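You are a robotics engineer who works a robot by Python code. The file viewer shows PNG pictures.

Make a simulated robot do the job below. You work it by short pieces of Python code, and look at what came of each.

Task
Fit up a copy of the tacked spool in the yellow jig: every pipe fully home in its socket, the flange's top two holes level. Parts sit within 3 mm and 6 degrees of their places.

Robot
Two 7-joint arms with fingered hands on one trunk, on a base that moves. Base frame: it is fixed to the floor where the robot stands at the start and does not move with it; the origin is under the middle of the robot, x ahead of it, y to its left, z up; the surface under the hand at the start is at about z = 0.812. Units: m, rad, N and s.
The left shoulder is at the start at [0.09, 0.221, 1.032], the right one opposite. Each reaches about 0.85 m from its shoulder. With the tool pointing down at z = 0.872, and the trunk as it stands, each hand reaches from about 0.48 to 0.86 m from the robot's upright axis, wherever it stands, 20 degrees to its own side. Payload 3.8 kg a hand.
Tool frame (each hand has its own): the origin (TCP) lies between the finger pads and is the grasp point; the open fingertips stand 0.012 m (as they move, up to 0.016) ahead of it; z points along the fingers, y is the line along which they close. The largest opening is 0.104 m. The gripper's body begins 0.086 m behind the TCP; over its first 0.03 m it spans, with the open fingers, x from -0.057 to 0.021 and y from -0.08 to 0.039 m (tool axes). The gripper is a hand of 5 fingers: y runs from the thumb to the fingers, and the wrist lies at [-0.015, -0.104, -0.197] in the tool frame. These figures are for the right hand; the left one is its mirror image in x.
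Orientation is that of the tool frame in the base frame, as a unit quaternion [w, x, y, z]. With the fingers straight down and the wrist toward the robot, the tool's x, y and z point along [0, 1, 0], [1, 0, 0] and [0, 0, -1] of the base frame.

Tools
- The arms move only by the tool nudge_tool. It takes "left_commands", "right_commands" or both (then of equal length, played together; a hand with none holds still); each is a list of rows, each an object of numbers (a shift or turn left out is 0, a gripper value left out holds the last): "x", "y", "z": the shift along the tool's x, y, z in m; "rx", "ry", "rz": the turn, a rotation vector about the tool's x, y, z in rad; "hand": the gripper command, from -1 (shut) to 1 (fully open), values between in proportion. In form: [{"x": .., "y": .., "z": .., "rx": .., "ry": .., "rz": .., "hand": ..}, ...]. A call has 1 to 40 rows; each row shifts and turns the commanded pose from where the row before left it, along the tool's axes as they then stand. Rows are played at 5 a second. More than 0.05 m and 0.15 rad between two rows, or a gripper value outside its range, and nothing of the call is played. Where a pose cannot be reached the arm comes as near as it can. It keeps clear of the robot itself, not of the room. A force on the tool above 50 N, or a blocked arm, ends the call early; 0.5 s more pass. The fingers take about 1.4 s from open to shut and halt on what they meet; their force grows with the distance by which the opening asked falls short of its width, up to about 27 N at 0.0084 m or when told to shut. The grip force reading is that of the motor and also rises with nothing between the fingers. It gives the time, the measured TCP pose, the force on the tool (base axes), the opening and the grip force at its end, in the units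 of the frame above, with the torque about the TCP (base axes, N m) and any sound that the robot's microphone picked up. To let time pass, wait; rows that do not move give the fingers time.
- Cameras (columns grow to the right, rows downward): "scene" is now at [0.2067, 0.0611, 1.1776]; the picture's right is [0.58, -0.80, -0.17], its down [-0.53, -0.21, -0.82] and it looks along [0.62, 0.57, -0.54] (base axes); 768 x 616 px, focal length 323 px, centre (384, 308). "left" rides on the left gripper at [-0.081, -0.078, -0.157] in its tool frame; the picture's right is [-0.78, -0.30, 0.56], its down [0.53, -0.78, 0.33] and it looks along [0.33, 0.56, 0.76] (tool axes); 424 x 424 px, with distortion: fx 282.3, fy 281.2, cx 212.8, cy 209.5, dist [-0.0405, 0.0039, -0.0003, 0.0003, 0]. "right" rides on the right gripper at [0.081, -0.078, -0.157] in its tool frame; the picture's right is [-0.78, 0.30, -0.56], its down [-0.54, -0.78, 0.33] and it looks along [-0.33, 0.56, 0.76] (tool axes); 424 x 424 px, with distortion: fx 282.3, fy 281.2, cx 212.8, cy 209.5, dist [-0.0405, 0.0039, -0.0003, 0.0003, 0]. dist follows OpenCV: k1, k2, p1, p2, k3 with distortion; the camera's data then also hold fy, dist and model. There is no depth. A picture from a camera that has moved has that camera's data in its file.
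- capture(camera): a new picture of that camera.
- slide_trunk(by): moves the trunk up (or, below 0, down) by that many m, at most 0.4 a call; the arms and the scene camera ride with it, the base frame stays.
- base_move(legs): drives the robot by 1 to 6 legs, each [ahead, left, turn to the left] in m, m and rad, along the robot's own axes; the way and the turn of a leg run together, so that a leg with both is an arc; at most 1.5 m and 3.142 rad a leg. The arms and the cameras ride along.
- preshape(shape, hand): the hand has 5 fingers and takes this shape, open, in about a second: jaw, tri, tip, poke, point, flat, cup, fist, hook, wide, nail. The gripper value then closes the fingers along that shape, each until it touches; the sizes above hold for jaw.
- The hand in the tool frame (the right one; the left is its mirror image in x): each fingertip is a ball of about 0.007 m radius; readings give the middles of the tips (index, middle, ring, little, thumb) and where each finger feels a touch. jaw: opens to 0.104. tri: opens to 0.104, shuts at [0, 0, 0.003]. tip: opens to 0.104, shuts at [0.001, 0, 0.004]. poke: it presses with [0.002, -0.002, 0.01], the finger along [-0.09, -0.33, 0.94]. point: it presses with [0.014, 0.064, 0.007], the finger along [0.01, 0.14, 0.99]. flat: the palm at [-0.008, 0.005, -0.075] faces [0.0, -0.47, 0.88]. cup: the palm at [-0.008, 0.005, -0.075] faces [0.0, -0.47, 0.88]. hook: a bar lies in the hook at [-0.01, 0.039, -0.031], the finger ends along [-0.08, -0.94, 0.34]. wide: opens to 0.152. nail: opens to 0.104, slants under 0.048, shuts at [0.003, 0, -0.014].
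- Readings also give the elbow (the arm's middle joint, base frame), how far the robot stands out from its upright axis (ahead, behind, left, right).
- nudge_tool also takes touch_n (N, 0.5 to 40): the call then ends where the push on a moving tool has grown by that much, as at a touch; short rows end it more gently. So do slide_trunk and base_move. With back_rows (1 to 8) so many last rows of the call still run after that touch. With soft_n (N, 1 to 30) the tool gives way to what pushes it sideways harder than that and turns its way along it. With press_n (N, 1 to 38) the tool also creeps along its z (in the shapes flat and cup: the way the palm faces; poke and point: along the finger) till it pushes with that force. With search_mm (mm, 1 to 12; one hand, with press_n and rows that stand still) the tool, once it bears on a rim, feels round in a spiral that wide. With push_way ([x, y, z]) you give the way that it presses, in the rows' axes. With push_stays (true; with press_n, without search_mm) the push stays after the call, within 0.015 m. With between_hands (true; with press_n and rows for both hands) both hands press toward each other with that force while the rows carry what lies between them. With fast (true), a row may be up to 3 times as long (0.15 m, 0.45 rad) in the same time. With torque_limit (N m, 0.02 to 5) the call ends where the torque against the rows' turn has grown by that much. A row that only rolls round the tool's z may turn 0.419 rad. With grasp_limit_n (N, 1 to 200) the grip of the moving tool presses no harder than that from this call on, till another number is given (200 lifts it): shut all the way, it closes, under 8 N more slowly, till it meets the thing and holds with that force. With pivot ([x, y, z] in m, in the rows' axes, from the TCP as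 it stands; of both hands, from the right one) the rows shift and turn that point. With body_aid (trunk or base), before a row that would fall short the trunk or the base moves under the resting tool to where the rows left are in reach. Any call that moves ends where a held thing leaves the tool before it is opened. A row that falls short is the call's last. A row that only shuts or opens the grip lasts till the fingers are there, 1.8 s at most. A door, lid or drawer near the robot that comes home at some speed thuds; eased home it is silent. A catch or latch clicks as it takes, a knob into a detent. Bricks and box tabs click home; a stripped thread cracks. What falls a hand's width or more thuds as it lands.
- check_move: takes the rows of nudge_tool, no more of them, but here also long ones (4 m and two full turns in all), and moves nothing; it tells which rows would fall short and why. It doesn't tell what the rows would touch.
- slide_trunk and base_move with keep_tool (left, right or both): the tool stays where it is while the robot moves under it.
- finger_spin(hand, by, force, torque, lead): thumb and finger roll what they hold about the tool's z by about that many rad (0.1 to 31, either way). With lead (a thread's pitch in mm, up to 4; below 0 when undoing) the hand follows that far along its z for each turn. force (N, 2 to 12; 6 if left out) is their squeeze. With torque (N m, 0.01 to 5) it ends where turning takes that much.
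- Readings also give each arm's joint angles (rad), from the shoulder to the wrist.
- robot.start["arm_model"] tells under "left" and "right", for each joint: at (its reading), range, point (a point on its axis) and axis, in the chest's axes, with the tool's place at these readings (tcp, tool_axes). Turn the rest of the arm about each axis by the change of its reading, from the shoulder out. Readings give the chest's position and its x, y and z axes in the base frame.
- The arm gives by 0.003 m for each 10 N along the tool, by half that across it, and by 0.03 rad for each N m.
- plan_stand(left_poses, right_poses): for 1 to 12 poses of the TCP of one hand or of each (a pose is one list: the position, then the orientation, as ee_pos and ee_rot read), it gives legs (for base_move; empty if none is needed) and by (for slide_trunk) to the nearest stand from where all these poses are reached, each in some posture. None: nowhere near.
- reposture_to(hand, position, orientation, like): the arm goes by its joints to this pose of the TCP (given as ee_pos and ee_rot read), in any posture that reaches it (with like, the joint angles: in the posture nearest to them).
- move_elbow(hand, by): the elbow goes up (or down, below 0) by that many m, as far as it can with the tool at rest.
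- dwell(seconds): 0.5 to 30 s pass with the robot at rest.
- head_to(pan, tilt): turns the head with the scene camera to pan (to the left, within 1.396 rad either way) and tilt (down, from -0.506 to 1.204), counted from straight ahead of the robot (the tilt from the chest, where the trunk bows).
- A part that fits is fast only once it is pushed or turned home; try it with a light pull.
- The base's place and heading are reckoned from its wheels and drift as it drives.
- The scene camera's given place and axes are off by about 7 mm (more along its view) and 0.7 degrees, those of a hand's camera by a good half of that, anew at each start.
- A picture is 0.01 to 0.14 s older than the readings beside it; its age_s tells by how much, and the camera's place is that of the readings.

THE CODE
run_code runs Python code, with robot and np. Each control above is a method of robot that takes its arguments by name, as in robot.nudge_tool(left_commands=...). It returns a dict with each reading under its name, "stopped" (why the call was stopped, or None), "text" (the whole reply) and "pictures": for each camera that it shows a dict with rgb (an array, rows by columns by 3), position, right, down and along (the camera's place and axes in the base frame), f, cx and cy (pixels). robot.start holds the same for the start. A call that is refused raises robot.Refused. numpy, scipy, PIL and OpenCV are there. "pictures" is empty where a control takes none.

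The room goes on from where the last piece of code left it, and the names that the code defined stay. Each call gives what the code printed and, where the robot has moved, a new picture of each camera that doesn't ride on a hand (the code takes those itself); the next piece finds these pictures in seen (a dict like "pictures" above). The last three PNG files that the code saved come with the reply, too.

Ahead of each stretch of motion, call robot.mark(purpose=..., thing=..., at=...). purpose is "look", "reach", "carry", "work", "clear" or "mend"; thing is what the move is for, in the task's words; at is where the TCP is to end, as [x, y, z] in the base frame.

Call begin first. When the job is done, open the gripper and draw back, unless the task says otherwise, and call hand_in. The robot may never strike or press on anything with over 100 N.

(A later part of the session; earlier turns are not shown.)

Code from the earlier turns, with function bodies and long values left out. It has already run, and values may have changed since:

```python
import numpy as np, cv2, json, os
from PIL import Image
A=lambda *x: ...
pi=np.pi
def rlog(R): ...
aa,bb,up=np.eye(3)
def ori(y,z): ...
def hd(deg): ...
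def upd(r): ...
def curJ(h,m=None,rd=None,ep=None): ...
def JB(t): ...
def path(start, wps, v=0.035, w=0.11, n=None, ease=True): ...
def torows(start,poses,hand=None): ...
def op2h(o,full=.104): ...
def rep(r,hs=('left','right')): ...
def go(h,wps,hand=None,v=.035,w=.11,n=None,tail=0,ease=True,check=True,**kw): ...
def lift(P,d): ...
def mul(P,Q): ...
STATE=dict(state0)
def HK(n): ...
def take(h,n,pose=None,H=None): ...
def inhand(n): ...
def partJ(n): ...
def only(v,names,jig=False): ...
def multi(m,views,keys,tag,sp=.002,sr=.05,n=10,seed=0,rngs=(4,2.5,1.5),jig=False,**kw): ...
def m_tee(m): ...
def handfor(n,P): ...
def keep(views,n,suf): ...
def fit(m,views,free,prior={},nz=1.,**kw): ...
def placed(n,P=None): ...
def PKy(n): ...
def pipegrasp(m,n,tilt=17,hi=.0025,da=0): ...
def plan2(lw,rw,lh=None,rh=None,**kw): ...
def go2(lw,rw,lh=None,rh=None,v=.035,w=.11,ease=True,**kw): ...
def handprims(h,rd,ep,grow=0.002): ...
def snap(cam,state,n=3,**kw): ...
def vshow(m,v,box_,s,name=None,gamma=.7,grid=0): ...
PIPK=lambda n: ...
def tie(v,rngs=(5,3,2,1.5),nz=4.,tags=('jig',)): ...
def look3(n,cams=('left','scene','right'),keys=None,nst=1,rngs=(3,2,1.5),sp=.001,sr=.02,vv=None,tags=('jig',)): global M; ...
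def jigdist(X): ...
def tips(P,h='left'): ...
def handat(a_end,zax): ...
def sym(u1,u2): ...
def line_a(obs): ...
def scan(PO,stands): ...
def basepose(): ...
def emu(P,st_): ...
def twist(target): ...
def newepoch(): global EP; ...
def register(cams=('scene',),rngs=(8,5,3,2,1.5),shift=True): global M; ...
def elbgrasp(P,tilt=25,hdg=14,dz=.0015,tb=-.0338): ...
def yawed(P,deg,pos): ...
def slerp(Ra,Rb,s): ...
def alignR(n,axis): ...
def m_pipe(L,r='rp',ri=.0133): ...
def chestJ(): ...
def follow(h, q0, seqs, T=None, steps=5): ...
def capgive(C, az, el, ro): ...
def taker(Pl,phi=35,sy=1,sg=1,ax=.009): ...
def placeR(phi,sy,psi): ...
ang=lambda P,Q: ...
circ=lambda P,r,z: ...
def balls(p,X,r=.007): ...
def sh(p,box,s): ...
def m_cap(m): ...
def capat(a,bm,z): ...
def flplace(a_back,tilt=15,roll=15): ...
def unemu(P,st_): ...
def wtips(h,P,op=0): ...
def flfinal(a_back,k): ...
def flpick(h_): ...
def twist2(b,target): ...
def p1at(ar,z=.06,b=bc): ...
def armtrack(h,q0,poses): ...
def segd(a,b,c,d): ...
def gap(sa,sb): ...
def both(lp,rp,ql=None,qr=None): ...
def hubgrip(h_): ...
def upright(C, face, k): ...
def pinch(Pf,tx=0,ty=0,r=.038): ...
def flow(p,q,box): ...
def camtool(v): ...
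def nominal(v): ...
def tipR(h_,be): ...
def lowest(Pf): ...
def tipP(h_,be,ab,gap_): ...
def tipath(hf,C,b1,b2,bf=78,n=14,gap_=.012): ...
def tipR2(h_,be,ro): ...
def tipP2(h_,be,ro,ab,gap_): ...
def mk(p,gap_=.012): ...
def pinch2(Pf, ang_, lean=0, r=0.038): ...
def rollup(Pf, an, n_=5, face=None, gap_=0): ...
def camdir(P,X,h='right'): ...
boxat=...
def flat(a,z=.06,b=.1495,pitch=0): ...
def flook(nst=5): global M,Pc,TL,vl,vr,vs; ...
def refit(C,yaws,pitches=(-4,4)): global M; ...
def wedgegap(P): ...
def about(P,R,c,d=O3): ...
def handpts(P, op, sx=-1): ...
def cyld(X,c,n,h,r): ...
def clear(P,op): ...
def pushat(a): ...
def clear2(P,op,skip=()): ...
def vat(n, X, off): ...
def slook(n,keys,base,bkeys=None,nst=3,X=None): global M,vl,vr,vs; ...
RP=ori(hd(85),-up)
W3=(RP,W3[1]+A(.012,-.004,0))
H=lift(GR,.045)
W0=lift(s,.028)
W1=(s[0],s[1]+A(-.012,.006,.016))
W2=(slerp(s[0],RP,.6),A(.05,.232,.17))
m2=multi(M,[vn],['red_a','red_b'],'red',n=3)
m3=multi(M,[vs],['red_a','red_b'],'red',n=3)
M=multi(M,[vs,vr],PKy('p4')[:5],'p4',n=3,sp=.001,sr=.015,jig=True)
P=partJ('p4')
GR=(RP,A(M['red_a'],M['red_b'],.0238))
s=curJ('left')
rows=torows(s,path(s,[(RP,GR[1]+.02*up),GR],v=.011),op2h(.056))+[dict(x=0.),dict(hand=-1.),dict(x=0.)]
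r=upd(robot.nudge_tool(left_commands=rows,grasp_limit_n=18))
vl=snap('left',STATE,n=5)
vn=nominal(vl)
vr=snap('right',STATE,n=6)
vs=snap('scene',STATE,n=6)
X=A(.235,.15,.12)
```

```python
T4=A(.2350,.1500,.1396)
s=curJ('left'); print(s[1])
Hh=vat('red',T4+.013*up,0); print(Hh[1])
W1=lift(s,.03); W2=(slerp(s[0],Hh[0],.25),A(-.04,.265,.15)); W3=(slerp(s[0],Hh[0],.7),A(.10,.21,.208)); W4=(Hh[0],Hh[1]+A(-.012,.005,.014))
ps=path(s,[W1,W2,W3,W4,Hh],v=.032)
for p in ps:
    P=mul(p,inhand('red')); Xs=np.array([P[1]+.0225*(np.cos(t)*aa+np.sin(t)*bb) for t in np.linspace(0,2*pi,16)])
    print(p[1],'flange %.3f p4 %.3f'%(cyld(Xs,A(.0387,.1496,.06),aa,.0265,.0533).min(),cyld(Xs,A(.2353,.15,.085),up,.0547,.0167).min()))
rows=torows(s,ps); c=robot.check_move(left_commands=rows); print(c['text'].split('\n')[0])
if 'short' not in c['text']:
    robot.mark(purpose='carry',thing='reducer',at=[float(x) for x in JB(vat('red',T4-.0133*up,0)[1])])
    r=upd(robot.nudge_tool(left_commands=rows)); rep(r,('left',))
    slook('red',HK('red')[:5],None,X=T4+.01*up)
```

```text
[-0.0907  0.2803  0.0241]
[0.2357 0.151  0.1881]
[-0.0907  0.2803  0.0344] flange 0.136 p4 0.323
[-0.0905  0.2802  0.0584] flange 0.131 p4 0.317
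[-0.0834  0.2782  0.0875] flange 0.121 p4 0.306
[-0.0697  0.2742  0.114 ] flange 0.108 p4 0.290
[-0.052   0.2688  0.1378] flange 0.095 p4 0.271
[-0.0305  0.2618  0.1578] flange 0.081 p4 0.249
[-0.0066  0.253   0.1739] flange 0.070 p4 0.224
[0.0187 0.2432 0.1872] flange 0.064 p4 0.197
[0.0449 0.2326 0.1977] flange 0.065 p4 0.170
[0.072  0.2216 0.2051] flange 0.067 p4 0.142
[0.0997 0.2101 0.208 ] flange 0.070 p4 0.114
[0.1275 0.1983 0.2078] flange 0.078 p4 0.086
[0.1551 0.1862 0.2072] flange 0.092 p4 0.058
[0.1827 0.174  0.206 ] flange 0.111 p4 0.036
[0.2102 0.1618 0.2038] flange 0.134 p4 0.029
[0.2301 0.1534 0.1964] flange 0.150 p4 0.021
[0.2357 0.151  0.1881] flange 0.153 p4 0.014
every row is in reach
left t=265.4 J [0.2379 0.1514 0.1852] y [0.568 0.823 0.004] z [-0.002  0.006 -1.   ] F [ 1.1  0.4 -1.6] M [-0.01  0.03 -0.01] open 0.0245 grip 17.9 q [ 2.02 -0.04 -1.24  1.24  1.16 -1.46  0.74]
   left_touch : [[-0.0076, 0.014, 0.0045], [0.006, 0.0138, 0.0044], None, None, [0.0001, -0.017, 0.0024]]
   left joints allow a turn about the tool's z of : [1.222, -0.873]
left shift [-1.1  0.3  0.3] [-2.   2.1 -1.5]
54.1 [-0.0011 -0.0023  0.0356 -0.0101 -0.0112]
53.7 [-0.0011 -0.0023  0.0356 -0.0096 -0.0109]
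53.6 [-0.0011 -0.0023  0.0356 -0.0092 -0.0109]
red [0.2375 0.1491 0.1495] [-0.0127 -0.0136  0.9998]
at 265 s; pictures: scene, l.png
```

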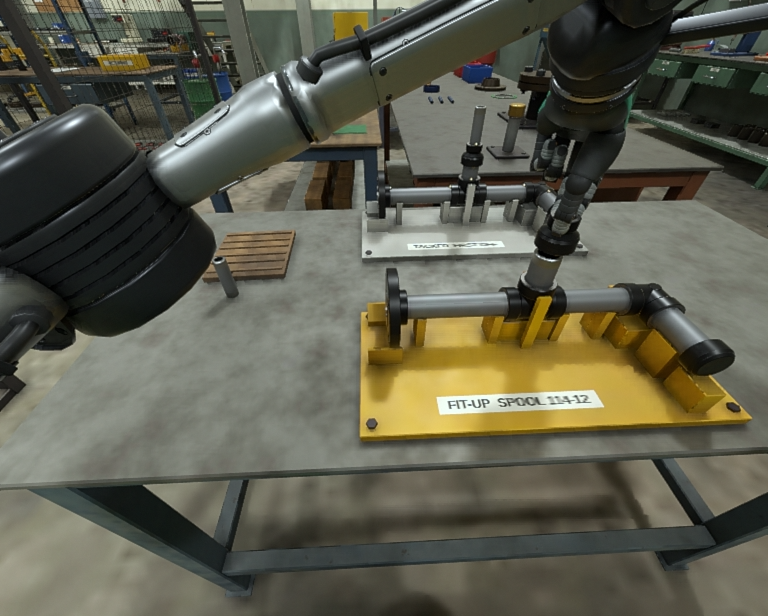

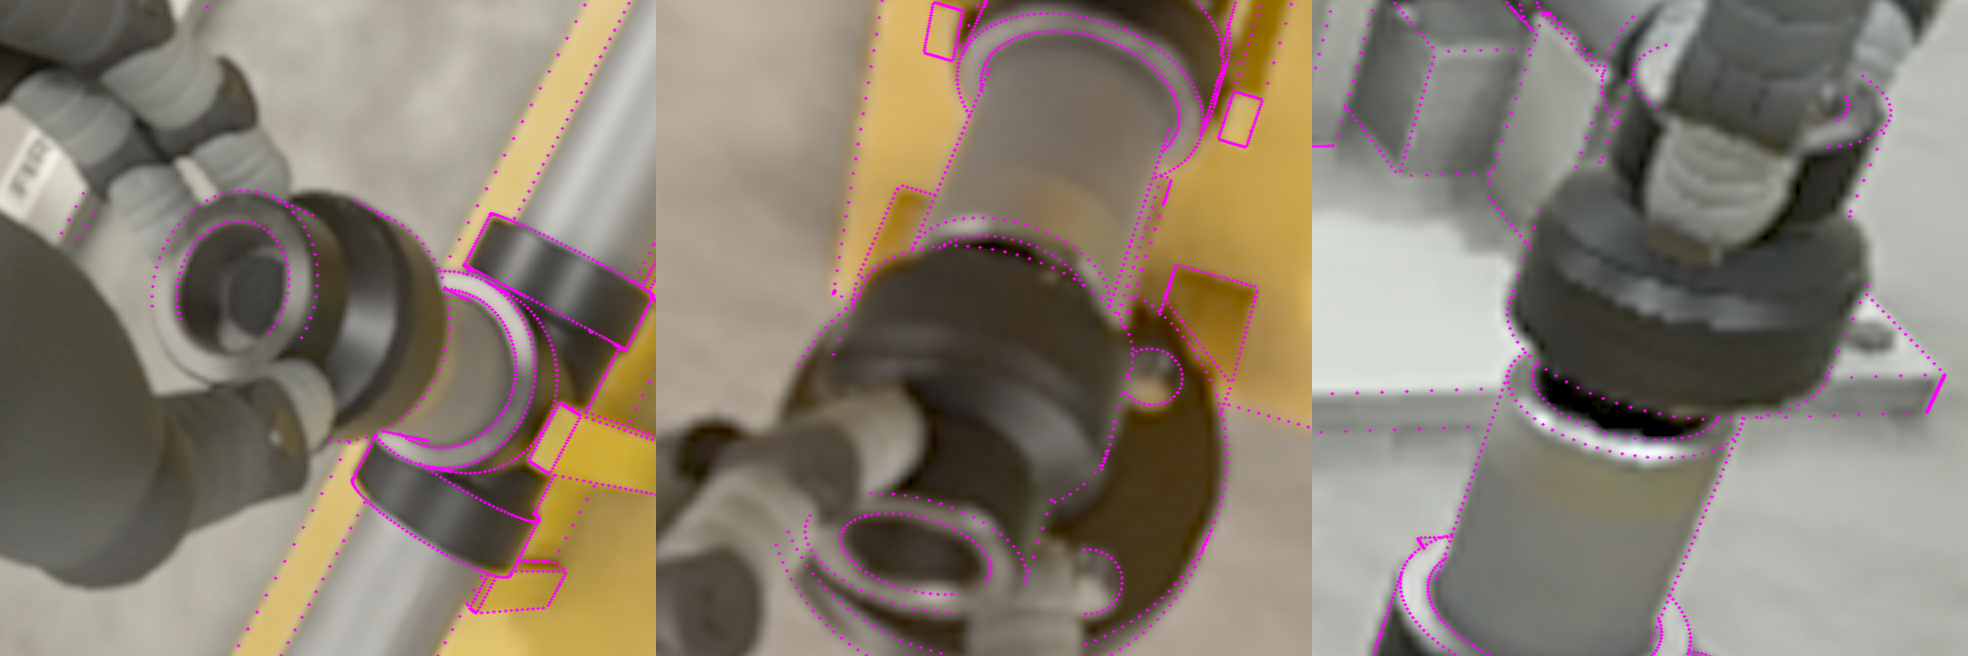

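```python
s=curJ('left')
G1=vat('red',T4+A(-.0002,.0001,.003),0); G2=vat('red',T4+A(0,0,-.0175),0)
print(s[1],G1[1],G2[1], np.degrees(rlog(s[0].T@G1[0])))
rows=torows(s,path(s,[G1],v=.0025,ease=False))+torows(G1,path(G1,[G2],v=.0025,ease=False))
r=upd(robot.nudge_tool(left_commands=rows,touch_n=7)); rep(r,('left',))
print(partJ('red')[1])
slook('red',HK('red')[:5],None,X=T4)
```

```text
[0.2379 0.1514 0.1852] [0.2357 0.1529 0.1782] [0.2359 0.1528 0.1577] [1.0517 0.1563 0.4058]
left t=268.1 J [0.2356 0.1526 0.1613] y [ 0.574  0.819 -0.02 ] z [-0.02  -0.011 -1.   ] F [0.8 0.2 4. ] M [ 0.03 -0.03  0.02] open 0.0244 grip 18.3 q [ 2.05 -0.01 -1.37  1.26  1.25 -1.37  0.77]
   left_touch : [[-0.0082, 0.0142, 0.0044], [0.0075, 0.0144, 0.0025], None, None, [0.0, -0.0168, 0.0031]]
   left joints allow a turn about the tool's z of : [1.222, -1.047]
[0.2345 0.1497 0.1257]
left shift [-1.1  0.3  0.8] [-0.1 -0.2 -0.9]
57.4 [-0.0012 -0.0012  0.036  -0.0317 -0.0092]
56.9 [-0.0012 -0.0013  0.036  -0.0306 -0.0097]
56.8 [-0.0012 -0.0012  0.036  -0.0313 -0.009 ]
red [0.2351 0.1505 0.1253] [-0.0057 -0.016   0.9999]
at 268 s; pictures: scene, l.png
```

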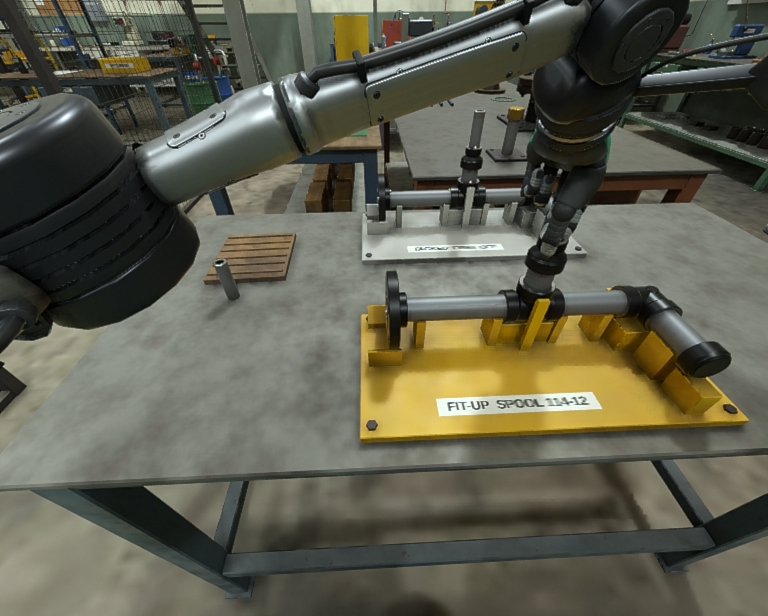

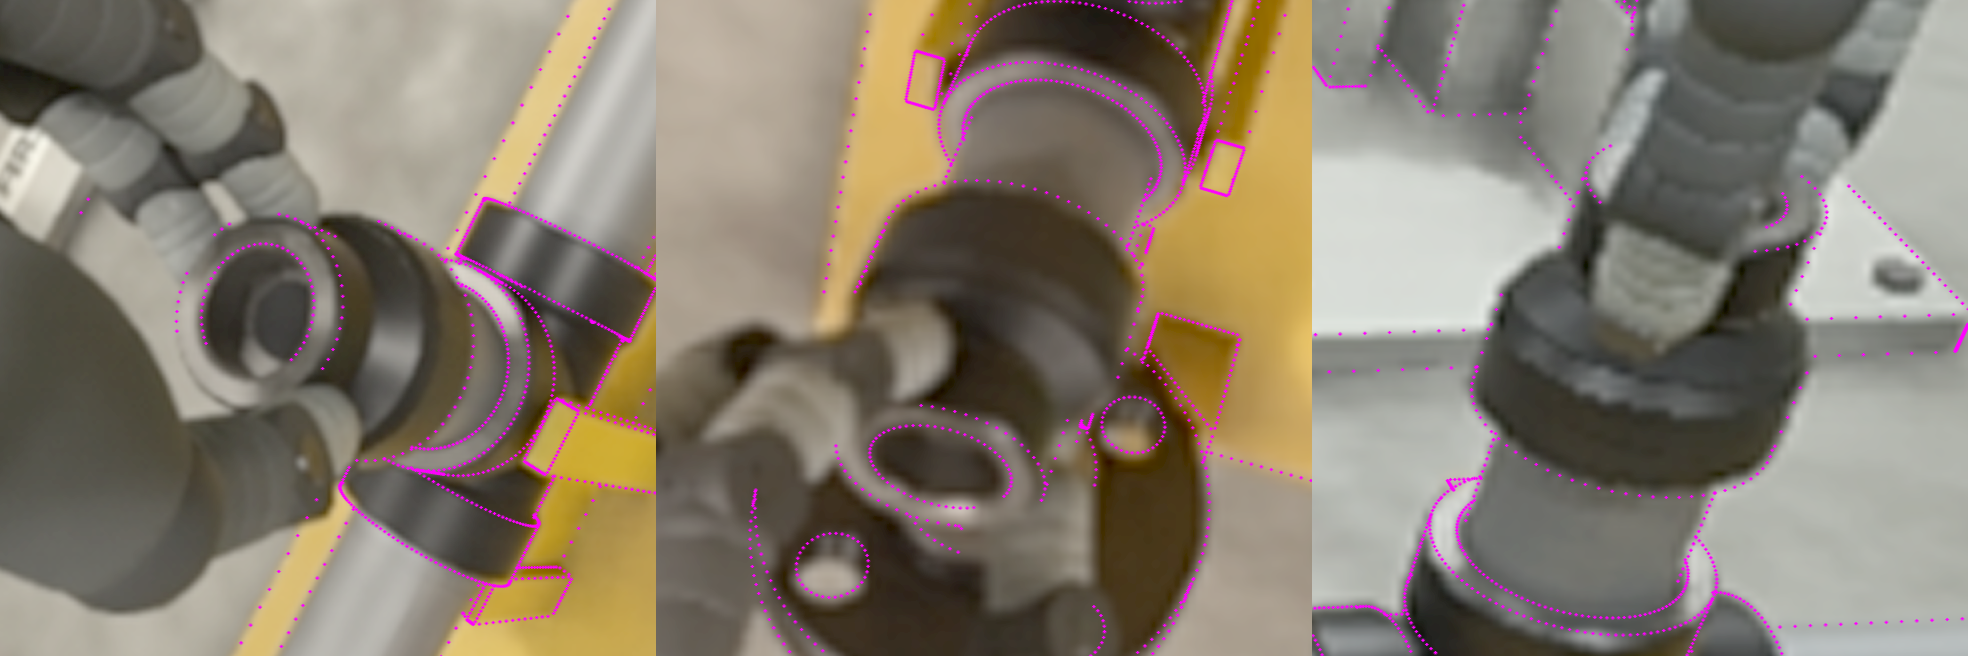

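```python
s=curJ('left'); placed('red')
RP5=ori(hd(90),-up); G5=(RP5,A(M['p5_a'],M['p5_b'],M['zt']+M['L5']-.010)); H5=lift(G5,.045)
W0=lift(s,.026)
def plan5(s):
    W1=(s[0],s[1]+A(-.014,.005,.014)); W2=(slerp(s[0],RP5,.55),A(.0,.228,.195)); W3=(RP5,H5[1]+A(.02,-.005,.045))
    return [W1,W2,W3,H5]
ps=path(W0,plan5(W0),v=.038)
print(min((cyld(handpts(p,.05)[0],A(.0387,.1496,.06),aa,.0265,.0533)-handpts(p,.05)[1]).min() for p in ps),[clear2(p,.05) for p in ps[-4:]])
c=robot.check_move(left_commands=torows(s,[W0]+ps+[lift(G5,.02),G5])); print(c['text'].split('\n')[0])
if 'short' not in c['text']:
    robot.mark(purpose='clear',thing='reducer',at=[float(x) for x in JB(W0[1])])
    rows=[dict(hand=op2h(.052)),dict(x=0.)]+torows(s,[lift(s,.005),lift(s,.014),W0])
    r=upd(robot.nudge_tool(left_commands=rows)); rep(r,('left',))
    s=curJ('left')
    robot.mark(purpose='reach',thing='thin pipe',at=[float(x) for x in JB(G5[1])])
    r=go('left',plan5(s),v=.038,hand=op2h(.048))
    vl=snap('left',STATE,n=5); vs=snap('scene',STATE,n=5); tie(vs,nz=1.5); vr=snap('right',STATE,n=5); tie(vr)
    vn=nominal(vl)
    m2=multi(M,[vn],['p5_a','p5_b'],'p5',n=4); m3=multi(M,[vs],['p5_a','p5_b'],'p5',n=3)
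    X=A(M['p5_a'],M['p5_b'],.03)
    Image.fromarray(np.hstack([vshow(m2,vn,boxat(vn,X,100),4,gamma=.6),vshow(m3,vs,boxat(vs,X,50),8,gamma=.6)])).save('l.png')
    M=multi(M,[vs,vr],PKy('red')[:5],'red',n=3,sp=.0005,sr=.01,jig=True,rngs=(2.5,1.5)); P=partJ('red'); print('red',P[1],P[0][:,2],'top',P[1]+M['r3']*P[0][:,2])
    X=A(.235,.15,.135)
    Image.fromarray(np.hstack([vshow(M,vr,boxat(vr,X,50),8,gamma=.6),vshow(M,vs,boxat(vs,X,50),8,gamma=.6)])).save('p.png')
```

```text
0.07724737124405634 [{'p5': np.float64(0.089)}, {'p5': np.float64(0.065)}, {'p5': np.float64(0.041)}, {'p5': np.float64(0.031)}]
every row is in reach
left t=271.4 J [0.2345 0.1511 0.1846] y [ 0.573  0.819 -0.024] z [-0.023 -0.014 -1.   ] F [ 1.  -0.   0.1] M [ 0.01 -0.01  0.  ] open 0.0516 grip 0.0 q [ 2.09 -0.03 -1.34  1.22  1.28 -1.4   0.74]
   left joints allow a turn about the tool's z of : [1.222, -0.873]
left t=275.2 J [-0.2273  0.2808  0.0957] y [ 0.002  1.    -0.003] z [ 0.002 -0.003 -1.   ] F [0.3 1.5 0.5] M [-0.03 -0.01  0.  ] open 0.0481 grip 0.1 q [ 1.87  1.03 -1.36  1.6   1.19 -1.28  0.67]
   left joints allow a turn about the tool's z of : [1.745, -2.094]
39.2 [-0.2297  0.2788]
39.2 [-0.2297  0.2788]
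39.2 [-0.2297  0.2789]
11.5 [-0.2288  0.2826]
36.1 [-0.2291  0.2796]
36.1 [-0.2291  0.2796]
36.0 [-0.2291  0.2796]
54.6 [ 0.2353  0.1507  0.1252 -0.0167  0.0044]
54.6 [ 0.2353  0.1508  0.1252 -0.0148  0.0044]
54.6 [ 0.2353  0.1507  0.1252 -0.0164  0.0042]
red [0.2353 0.1507 0.1252] [-0.0014  0.0008  1.    ] top [0.2352 0.1507 0.1642]
at 275 s; pictures: scene, l.png, p.png
```

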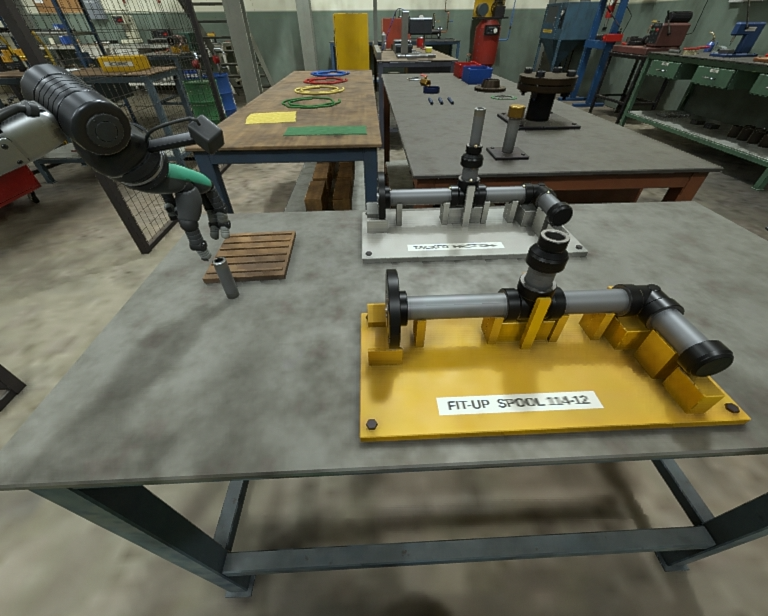

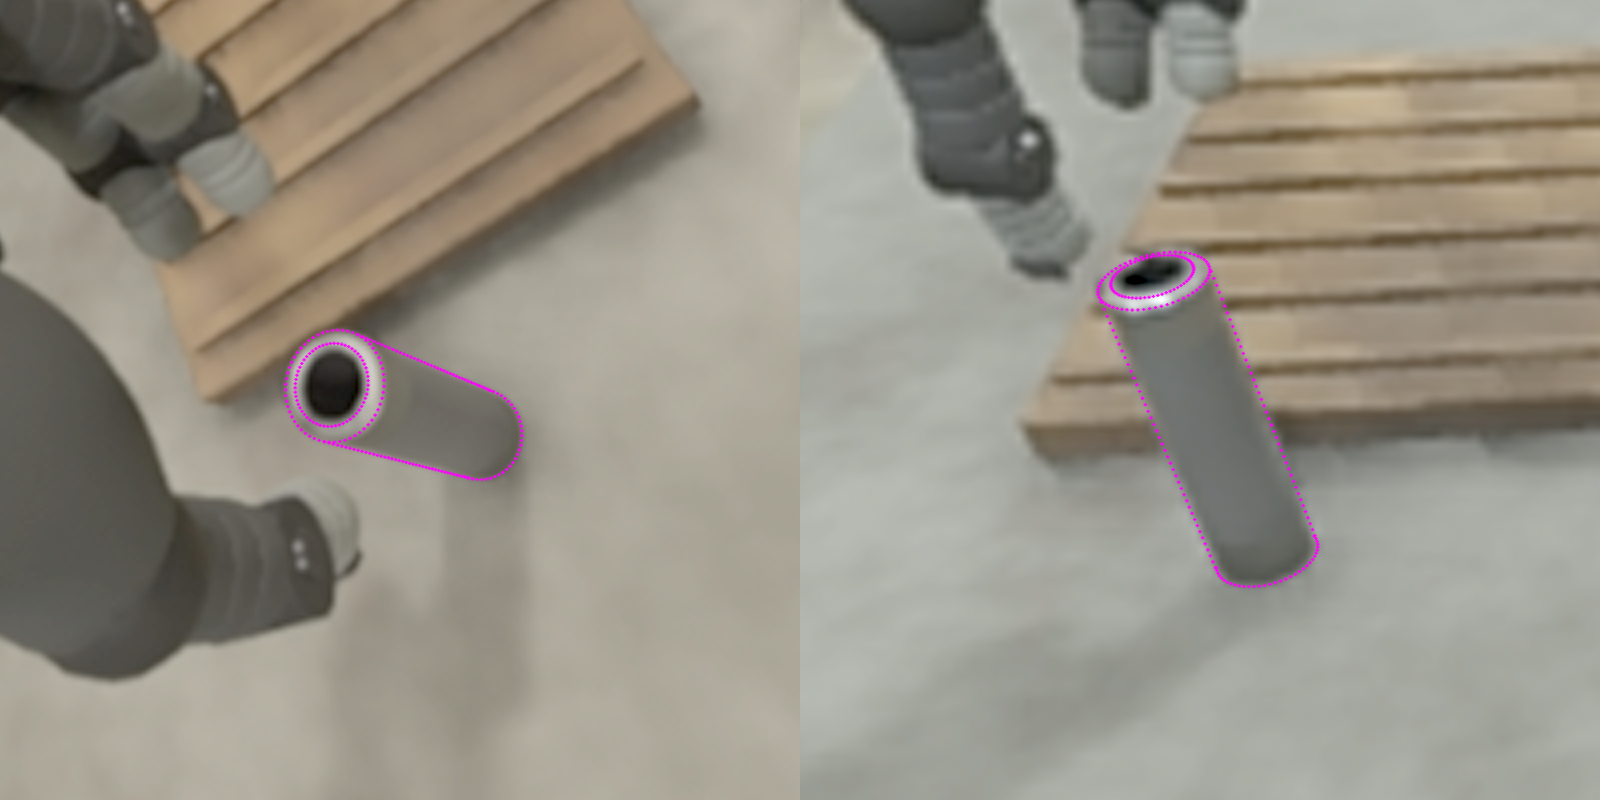

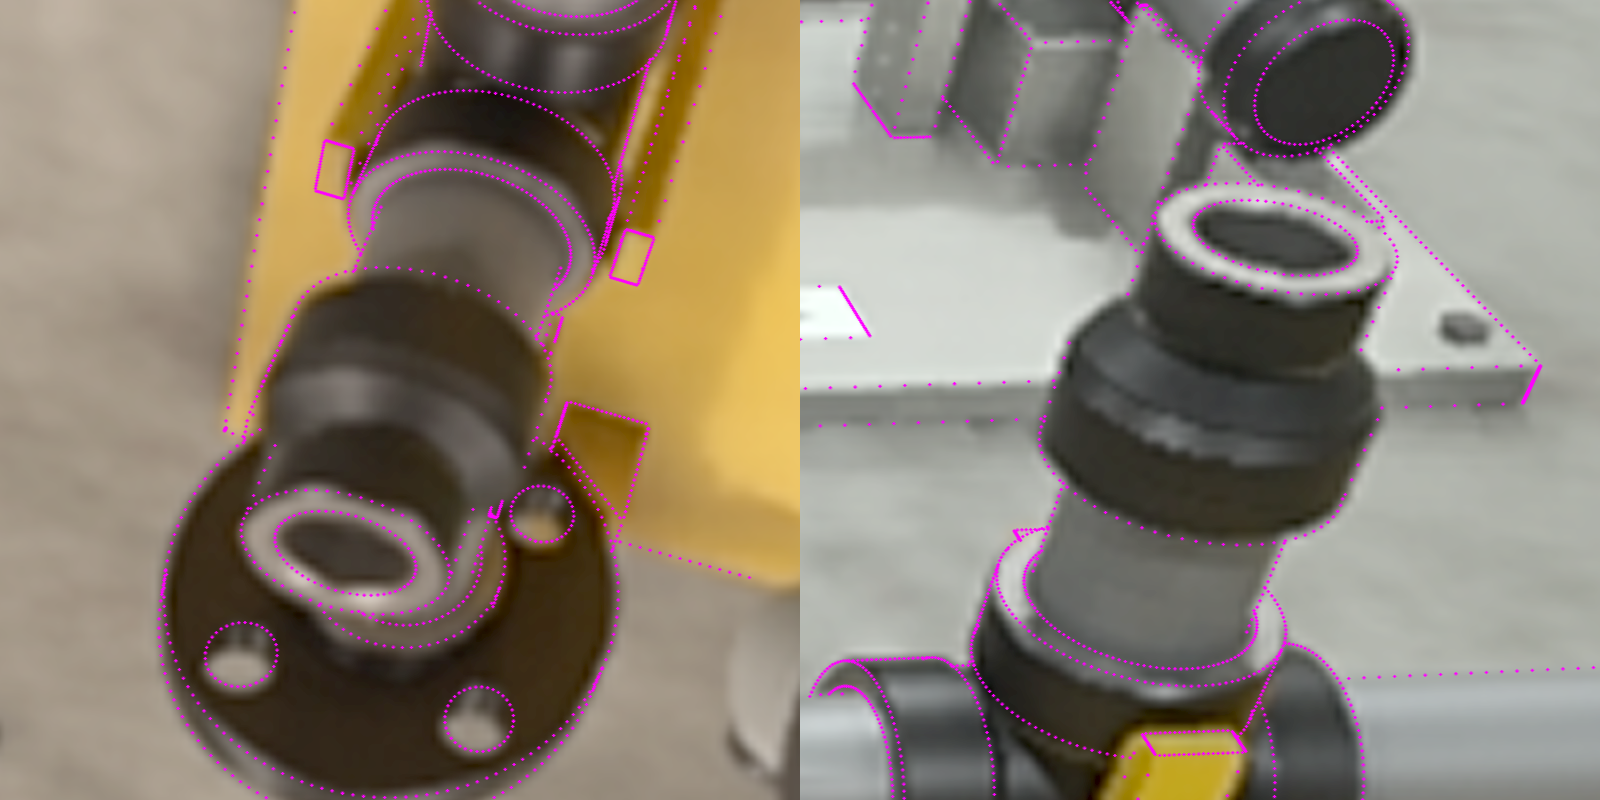

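```python
T5=A(.2352,.1507,.1642)
M['p5_a'],M['p5_b']=-0.2296,0.2789
G5=(RP5,A(-.2298,.2792,M['zt']+M['L5']-.0095))
s=curJ('left')
rows=torows(s,path(s,[(RP5,G5[1]+.02*up),G5],v=.011),op2h(.044))+[dict(x=0.),dict(hand=-1.),dict(x=0.)]
r=upd(robot.nudge_tool(left_commands=rows,grasp_limit_n=12)); rep(r,('left',))
take('left','p5'); print(inhand('p5'))
vl=snap('left',STATE,n=5); vn=nominal(vl); vs=snap('scene',STATE,n=5); tie(vs,nz=1.5)
M=multi(M,[vn,vs],['p5_hx','p5_hy','p5_hrx','p5_hry'],'p5',n=3,sp=.001,sr=.015); P=partJ('p5'); print(P[1],P[0][:,2])
X=A(M['p5_a'],M['p5_b'],.03)
Image.fromarray(np.hstack([vshow(M,vn,boxat(vn,X,100),4,gamma=.6),vshow(M,vs,boxat(vs,X,50),8,gamma=.6)])).save('l.png')
```

```text
left t=279.0 J [-0.231   0.2798  0.0538] y [-0.001  1.     0.006] z [-0.002  0.006 -1.   ] F [-0.4  0.3  0.3] M [ 0.    0.04 -0.01] open 0.0121 grip 9.7 q [ 1.79  1.06 -1.37  1.64  1.13 -1.19  0.71]
   left_mean force : [-0.11, -0.09, 0.22]
   left_touch : [[-0.0076, 0.0108, 0.0035], [0.0057, 0.0081, 0.005], None, None, [-0.0008, -0.0111, 0.0024]]
   right_mean force : [0.01, 0.1, -0.11]
   left joints allow a turn about the tool's z of : [1.745, -2.094]
(array([[-1.    , -0.001 ,  0.0019],
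       [-0.0009,  1.    ,  0.006 ],
       [-0.0019,  0.006 , -1.    ]]), array([-0.0014, -0.0011,  0.0279]))
62.0 [-0.0022 -0.0008  0.0014  0.0069]
61.7 [-0.0022 -0.0007  0.005   0.0064]
61.4 [-0.0022 -0.0006  0.0069  0.0067]
[-0.2288  0.2792  0.0259] [0.0069 0.0014 1.    ]
at 279 s; pictures: scene, l.png
```

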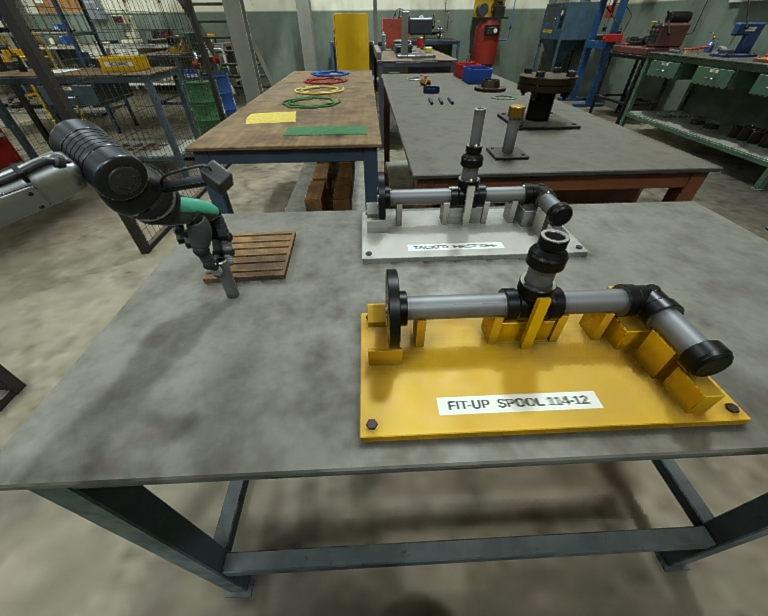

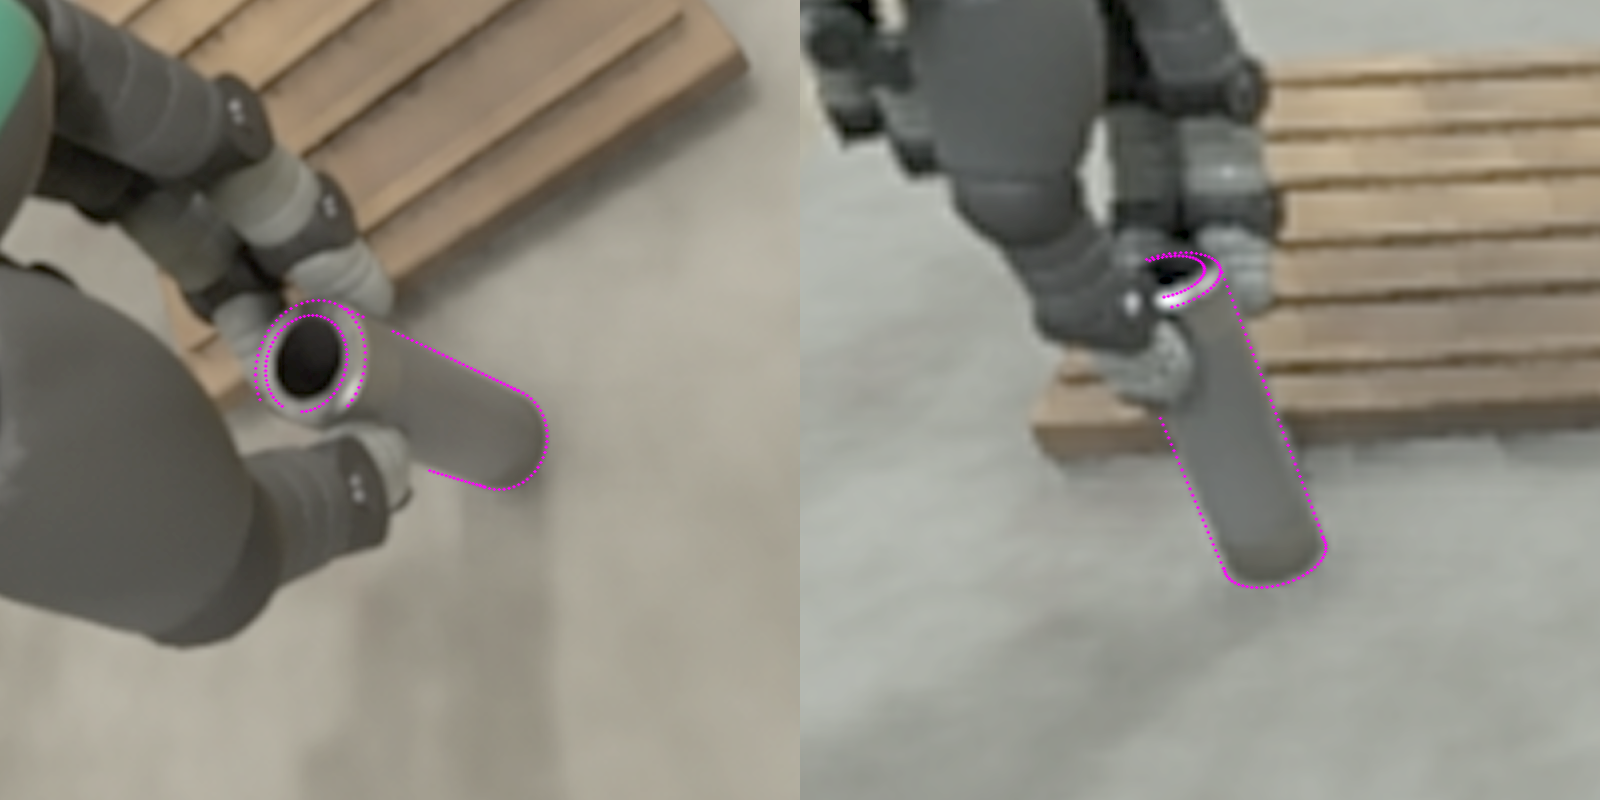

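```python
s=curJ('left'); o5=-M['L5']/2
Hh=vat('p5',T5+A(-.0015,0,.013),o5); print(Hh[1])
W1=lift(s,.03); W2=(slerp(s[0],Hh[0],.3),A(-.13,.258,.19)); W3=(slerp(s[0],Hh[0],.72),A(.08,.205,.26)); W4=(Hh[0],Hh[1]+A(-.012,.004,.014))
ps=path(s,[W1,W2,W3,W4,Hh],v=.033)
for p in ps:
    P=mul(p,inhand('p5')); lo=P[1]+o5*P[0][:,2]; Xs=np.array([lo+.0107*(np.cos(t)*aa+np.sin(t)*bb) for t in np.linspace(0,2*pi,16)])
    print(p[1],'flange %.3f stack %.3f'%(cyld(Xs,A(.0387,.1496,.06),aa,.0265,.0533).min(),cyld(Xs,A(.2353,.15,.085),up,.0792,.0225).min()))
rows=torows(s,ps); c=robot.check_move(left_commands=rows); print(c['text'].split('\n')[0])
if 'short' not in c['text']:
    robot.mark(purpose='carry',thing='thin pipe',at=[float(x) for x in JB(vat('p5',T5-.0125*up,o5)[1])])
    r=upd(robot.nudge_tool(left_commands=rows)); rep(r,('left',))
    slook('p5',HK('p5')[:5],None,X=T5+.022*up)
    P=partJ('p5'); print('low end',P[1]+o5*P[0][:,2])
```

```text
[0.2321 0.1525 0.2424]
[-0.231   0.2798  0.0646] flange 0.272 stack 0.457
[-0.2305  0.2798  0.0899] flange 0.269 stack 0.452
[-0.2183  0.2772  0.1188] flange 0.255 stack 0.437
[-0.1974  0.2728  0.1424] flange 0.234 stack 0.415
[-0.1732  0.2676  0.1623] flange 0.211 stack 0.390
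[-0.1472  0.2619  0.1798] flange 0.187 stack 0.363
[-0.1202  0.2558  0.1955] flange 0.163 stack 0.336
[-0.0927  0.2494  0.21  ] flange 0.141 stack 0.307
[-0.0645  0.2428  0.2234] flange 0.120 stack 0.279
[-0.0359  0.2358  0.2352] flange 0.104 stack 0.249
[-0.0066  0.2285  0.2453] flange 0.093 stack 0.220
[0.0232 0.2208 0.2533] flange 0.089 stack 0.190
[0.0535 0.2126 0.2584] flange 0.089 stack 0.160
[0.084  0.2038 0.26  ] flange 0.090 stack 0.129
[0.1143 0.1941 0.2599] flange 0.096 stack 0.098
[0.1444 0.1836 0.2595] flange 0.110 stack 0.069
[0.1743 0.1728 0.2588] flange 0.129 stack 0.042
[0.2042 0.1621 0.2575] flange 0.152 stack 0.028
[0.2262 0.1545 0.2512] flange 0.169 stack 0.022
[0.2321 0.1525 0.2424] flange 0.170 stack 0.013
every row is in reach
left t=283.5 J [0.2318 0.1527 0.2453] y [0.574 0.819 0.008] z [ 0.012  0.002 -1.   ] F [-0.4  0.1 -1.6] M [0.02 0.02 0.02] open 0.012 grip 11.6 q [ 2.24 -0.04 -1.35  1.13  1.42 -1.4   0.69]
   left_touch : [[-0.008, 0.0109, 0.0038], [0.0064, 0.0076, 0.0039], None, None, [-0.0003, -0.0081, 0.0029]]
   left joints allow a turn about the tool's z of : [1.047, -0.873]
left shift [-0.2 -0.5  0.8] [-1.6  1.1 -1.3]
90.4 [-0.0028 -0.0003  0.029   0.0141 -0.0211]
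90.3 [-0.0028 -0.0002  0.029   0.0177 -0.0198]
90.3 [-0.0028 -0.0002  0.029   0.0175 -0.02  ]
p5 [0.2342 0.1509 0.2163] [-0.0193  0.0279  0.9994]
low end [0.235  0.1499 0.1791]
at 283 s; pictures: scene, l.png
```

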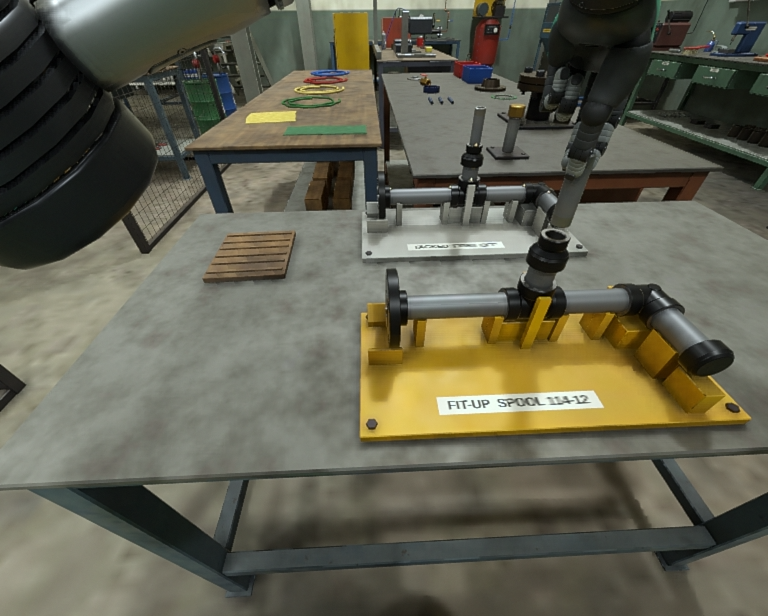

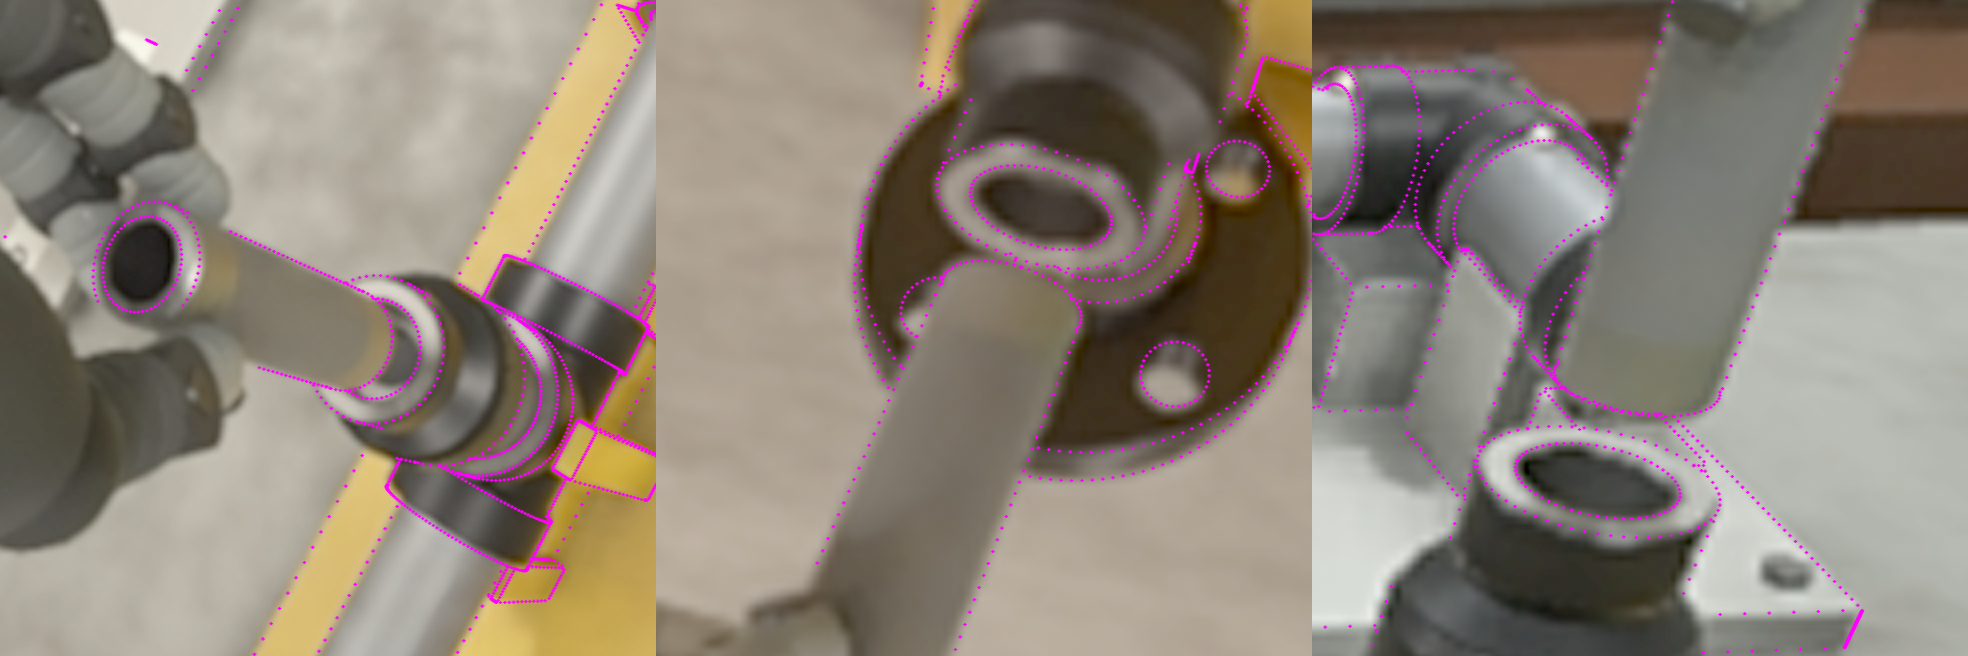

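```python
s=curJ('left')
G1=vat('p5',T5+A(0,0,.004),o5); print(s[1],G1[1],np.degrees(rlog(s[0].T@G1[0])))
r=upd(robot.nudge_tool(left_commands=torows(s,path(s,[G1],v=.003,ease=False)),touch_n=4)); rep(r,('left',))
slook('p5',HK('p5')[:5],'red',bkeys=['redP_hx','redP_hy'],X=T5+.015*up)
P=partJ('p5'); print('low end',P[1]+o5*P[0][:,2]); P=partJ('red'); print('mouth',P[1]+M['r3']*P[0][:,2])
```

```text
[0.2318 0.1527 0.2453] [0.2333 0.1516 0.2345] [-0.6725  1.8219  0.001 ]
left t=284.8 J [0.2328 0.1523 0.2344] y [0.574 0.819 0.02 ] z [-0.005  0.028 -1.   ] F [ 0.3 -0.1 -0.6] M [ 0.02 -0.04 -0.04] open 0.012 grip 12.1 q [ 2.28 -0.02 -1.44  1.16  1.46 -1.34  0.72]
   left_touch : [[-0.0081, 0.0108, 0.0043], [0.0057, 0.0071, 0.0044], None, None, [0.0005, -0.0089, 0.003]]
   left joints allow a turn about the tool's z of : [1.222, -0.873]
left shift [-0.   0.5  0.5] [ 0.5  1.  -1. ]
69.3 [0.2356 0.1507]
red [0.2356 0.1507 0.1252] [-0.0014  0.0008  1.    ]
89.3 [-0.0032 -0.0002  0.0294  0.0172 -0.02  ]
89.3 [-0.0033 -0.0001  0.0294  0.0193 -0.0193]
87.3 [-0.0032 -0.0003  0.0295  0.006  -0.0267]
p5 [0.2353 0.1511 0.2049] [0.0004 0.0037 1.    ]
low end [0.2352 0.151  0.1677]
mouth [0.2356 0.1508 0.1642]
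at 285 s; pictures: scene, l.png
```

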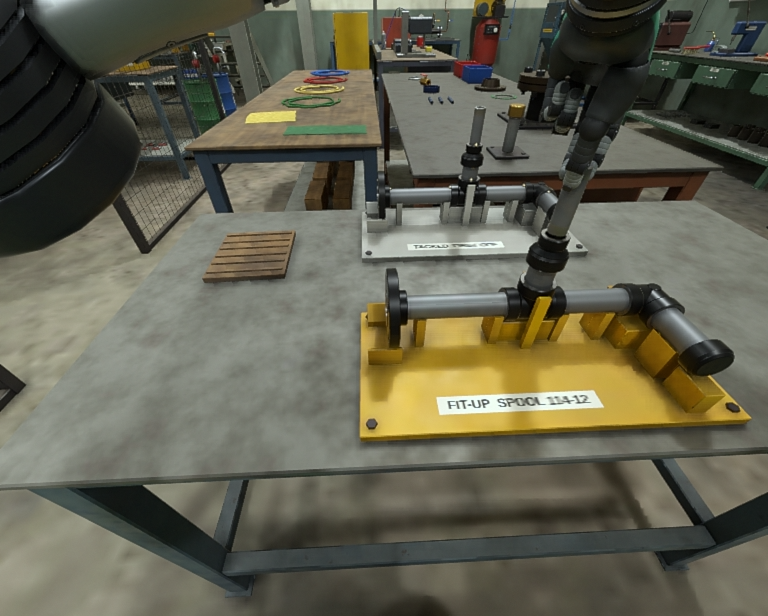

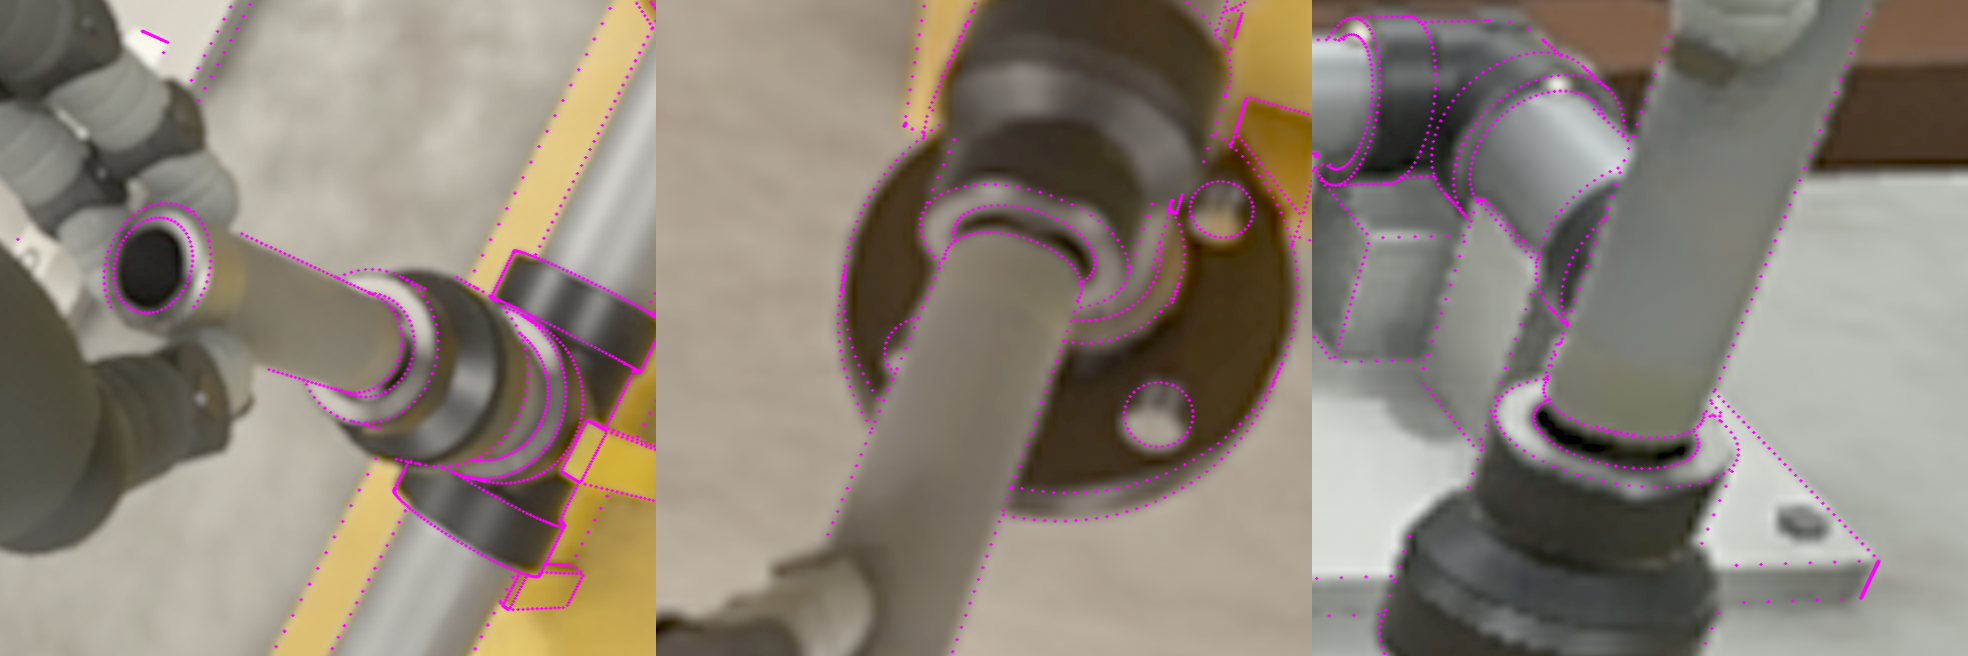

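```python
s=curJ('left')
G2=(s[0],s[1]+A(.0003,-.0002,-.0205))
robot.mark(purpose='work',thing='push the thin pipe home in the reducer',at=[float(x) for x in JB(s[1]-.0155*up)])
r=upd(robot.nudge_tool(left_commands=torows(s,path(s,[G2],v=.002,ease=False)),touch_n=5)); rep(r,('left',))
P=partJ('p5'); print('low end',P[1]+o5*P[0][:,2])
slook('p5',HK('p5')[:5],'red',bkeys=['redP_hx','redP_hy'],X=T5+.015*up)
P=partJ('p5'); print('low end',P[1]+o5*P[0][:,2],'top',P[1]-o5*P[0][:,2])
```

```text
STOPPED stopped in row 11 (left hand): the force on the tool changed by as much as was asked; the commanded pose now lies on the row's line, as far along as the tool got
left t=287.4 J [0.2332 0.1519 0.2186] y [0.574 0.819 0.02 ] z [-0.005  0.028 -1.   ] F [-1.3  0.9 -0.6] M [ 0.03 -0.    0.  ] open 0.013 grip 12.0 q [ 2.25 -0.01 -1.44  1.2   1.43 -1.33  0.74]
   left_touch : [[-0.0068, 0.01, 0.0039], [0.004, 0.0058, 0.0056], None, None, [-0.0016, -0.0098, 0.0034]]
   left joints allow a turn about the tool's z of : [1.222, -0.873]
   stopped in row 11 (left hand) : the force on the tool changed by as much as was asked; the commanded pose now lies on the row's line, as far along as the tool got
low end [0.2356 0.1506 0.1519]
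left shift [-1.3  0.1  0.7] [-0.9 -0.7 -0.2]
66.6 [0.2362 0.1504]
red [0.2362 0.1504 0.1252] [-0.0014  0.0008  1.    ]
63.7 [-0.0039 -0.0012  0.027   0.0171 -0.0151]
63.7 [-0.0039 -0.0012  0.027   0.0159 -0.0144]
63.5 [-0.0039 -0.0011  0.027   0.0101 -0.0134]
p5 [0.2356 0.1494 0.1915] [0.0044 0.0008 1.    ]
low end [0.2354 0.1494 0.1542] top [0.2357 0.1494 0.2287]
at 287 s; pictures: scene, l.png
```

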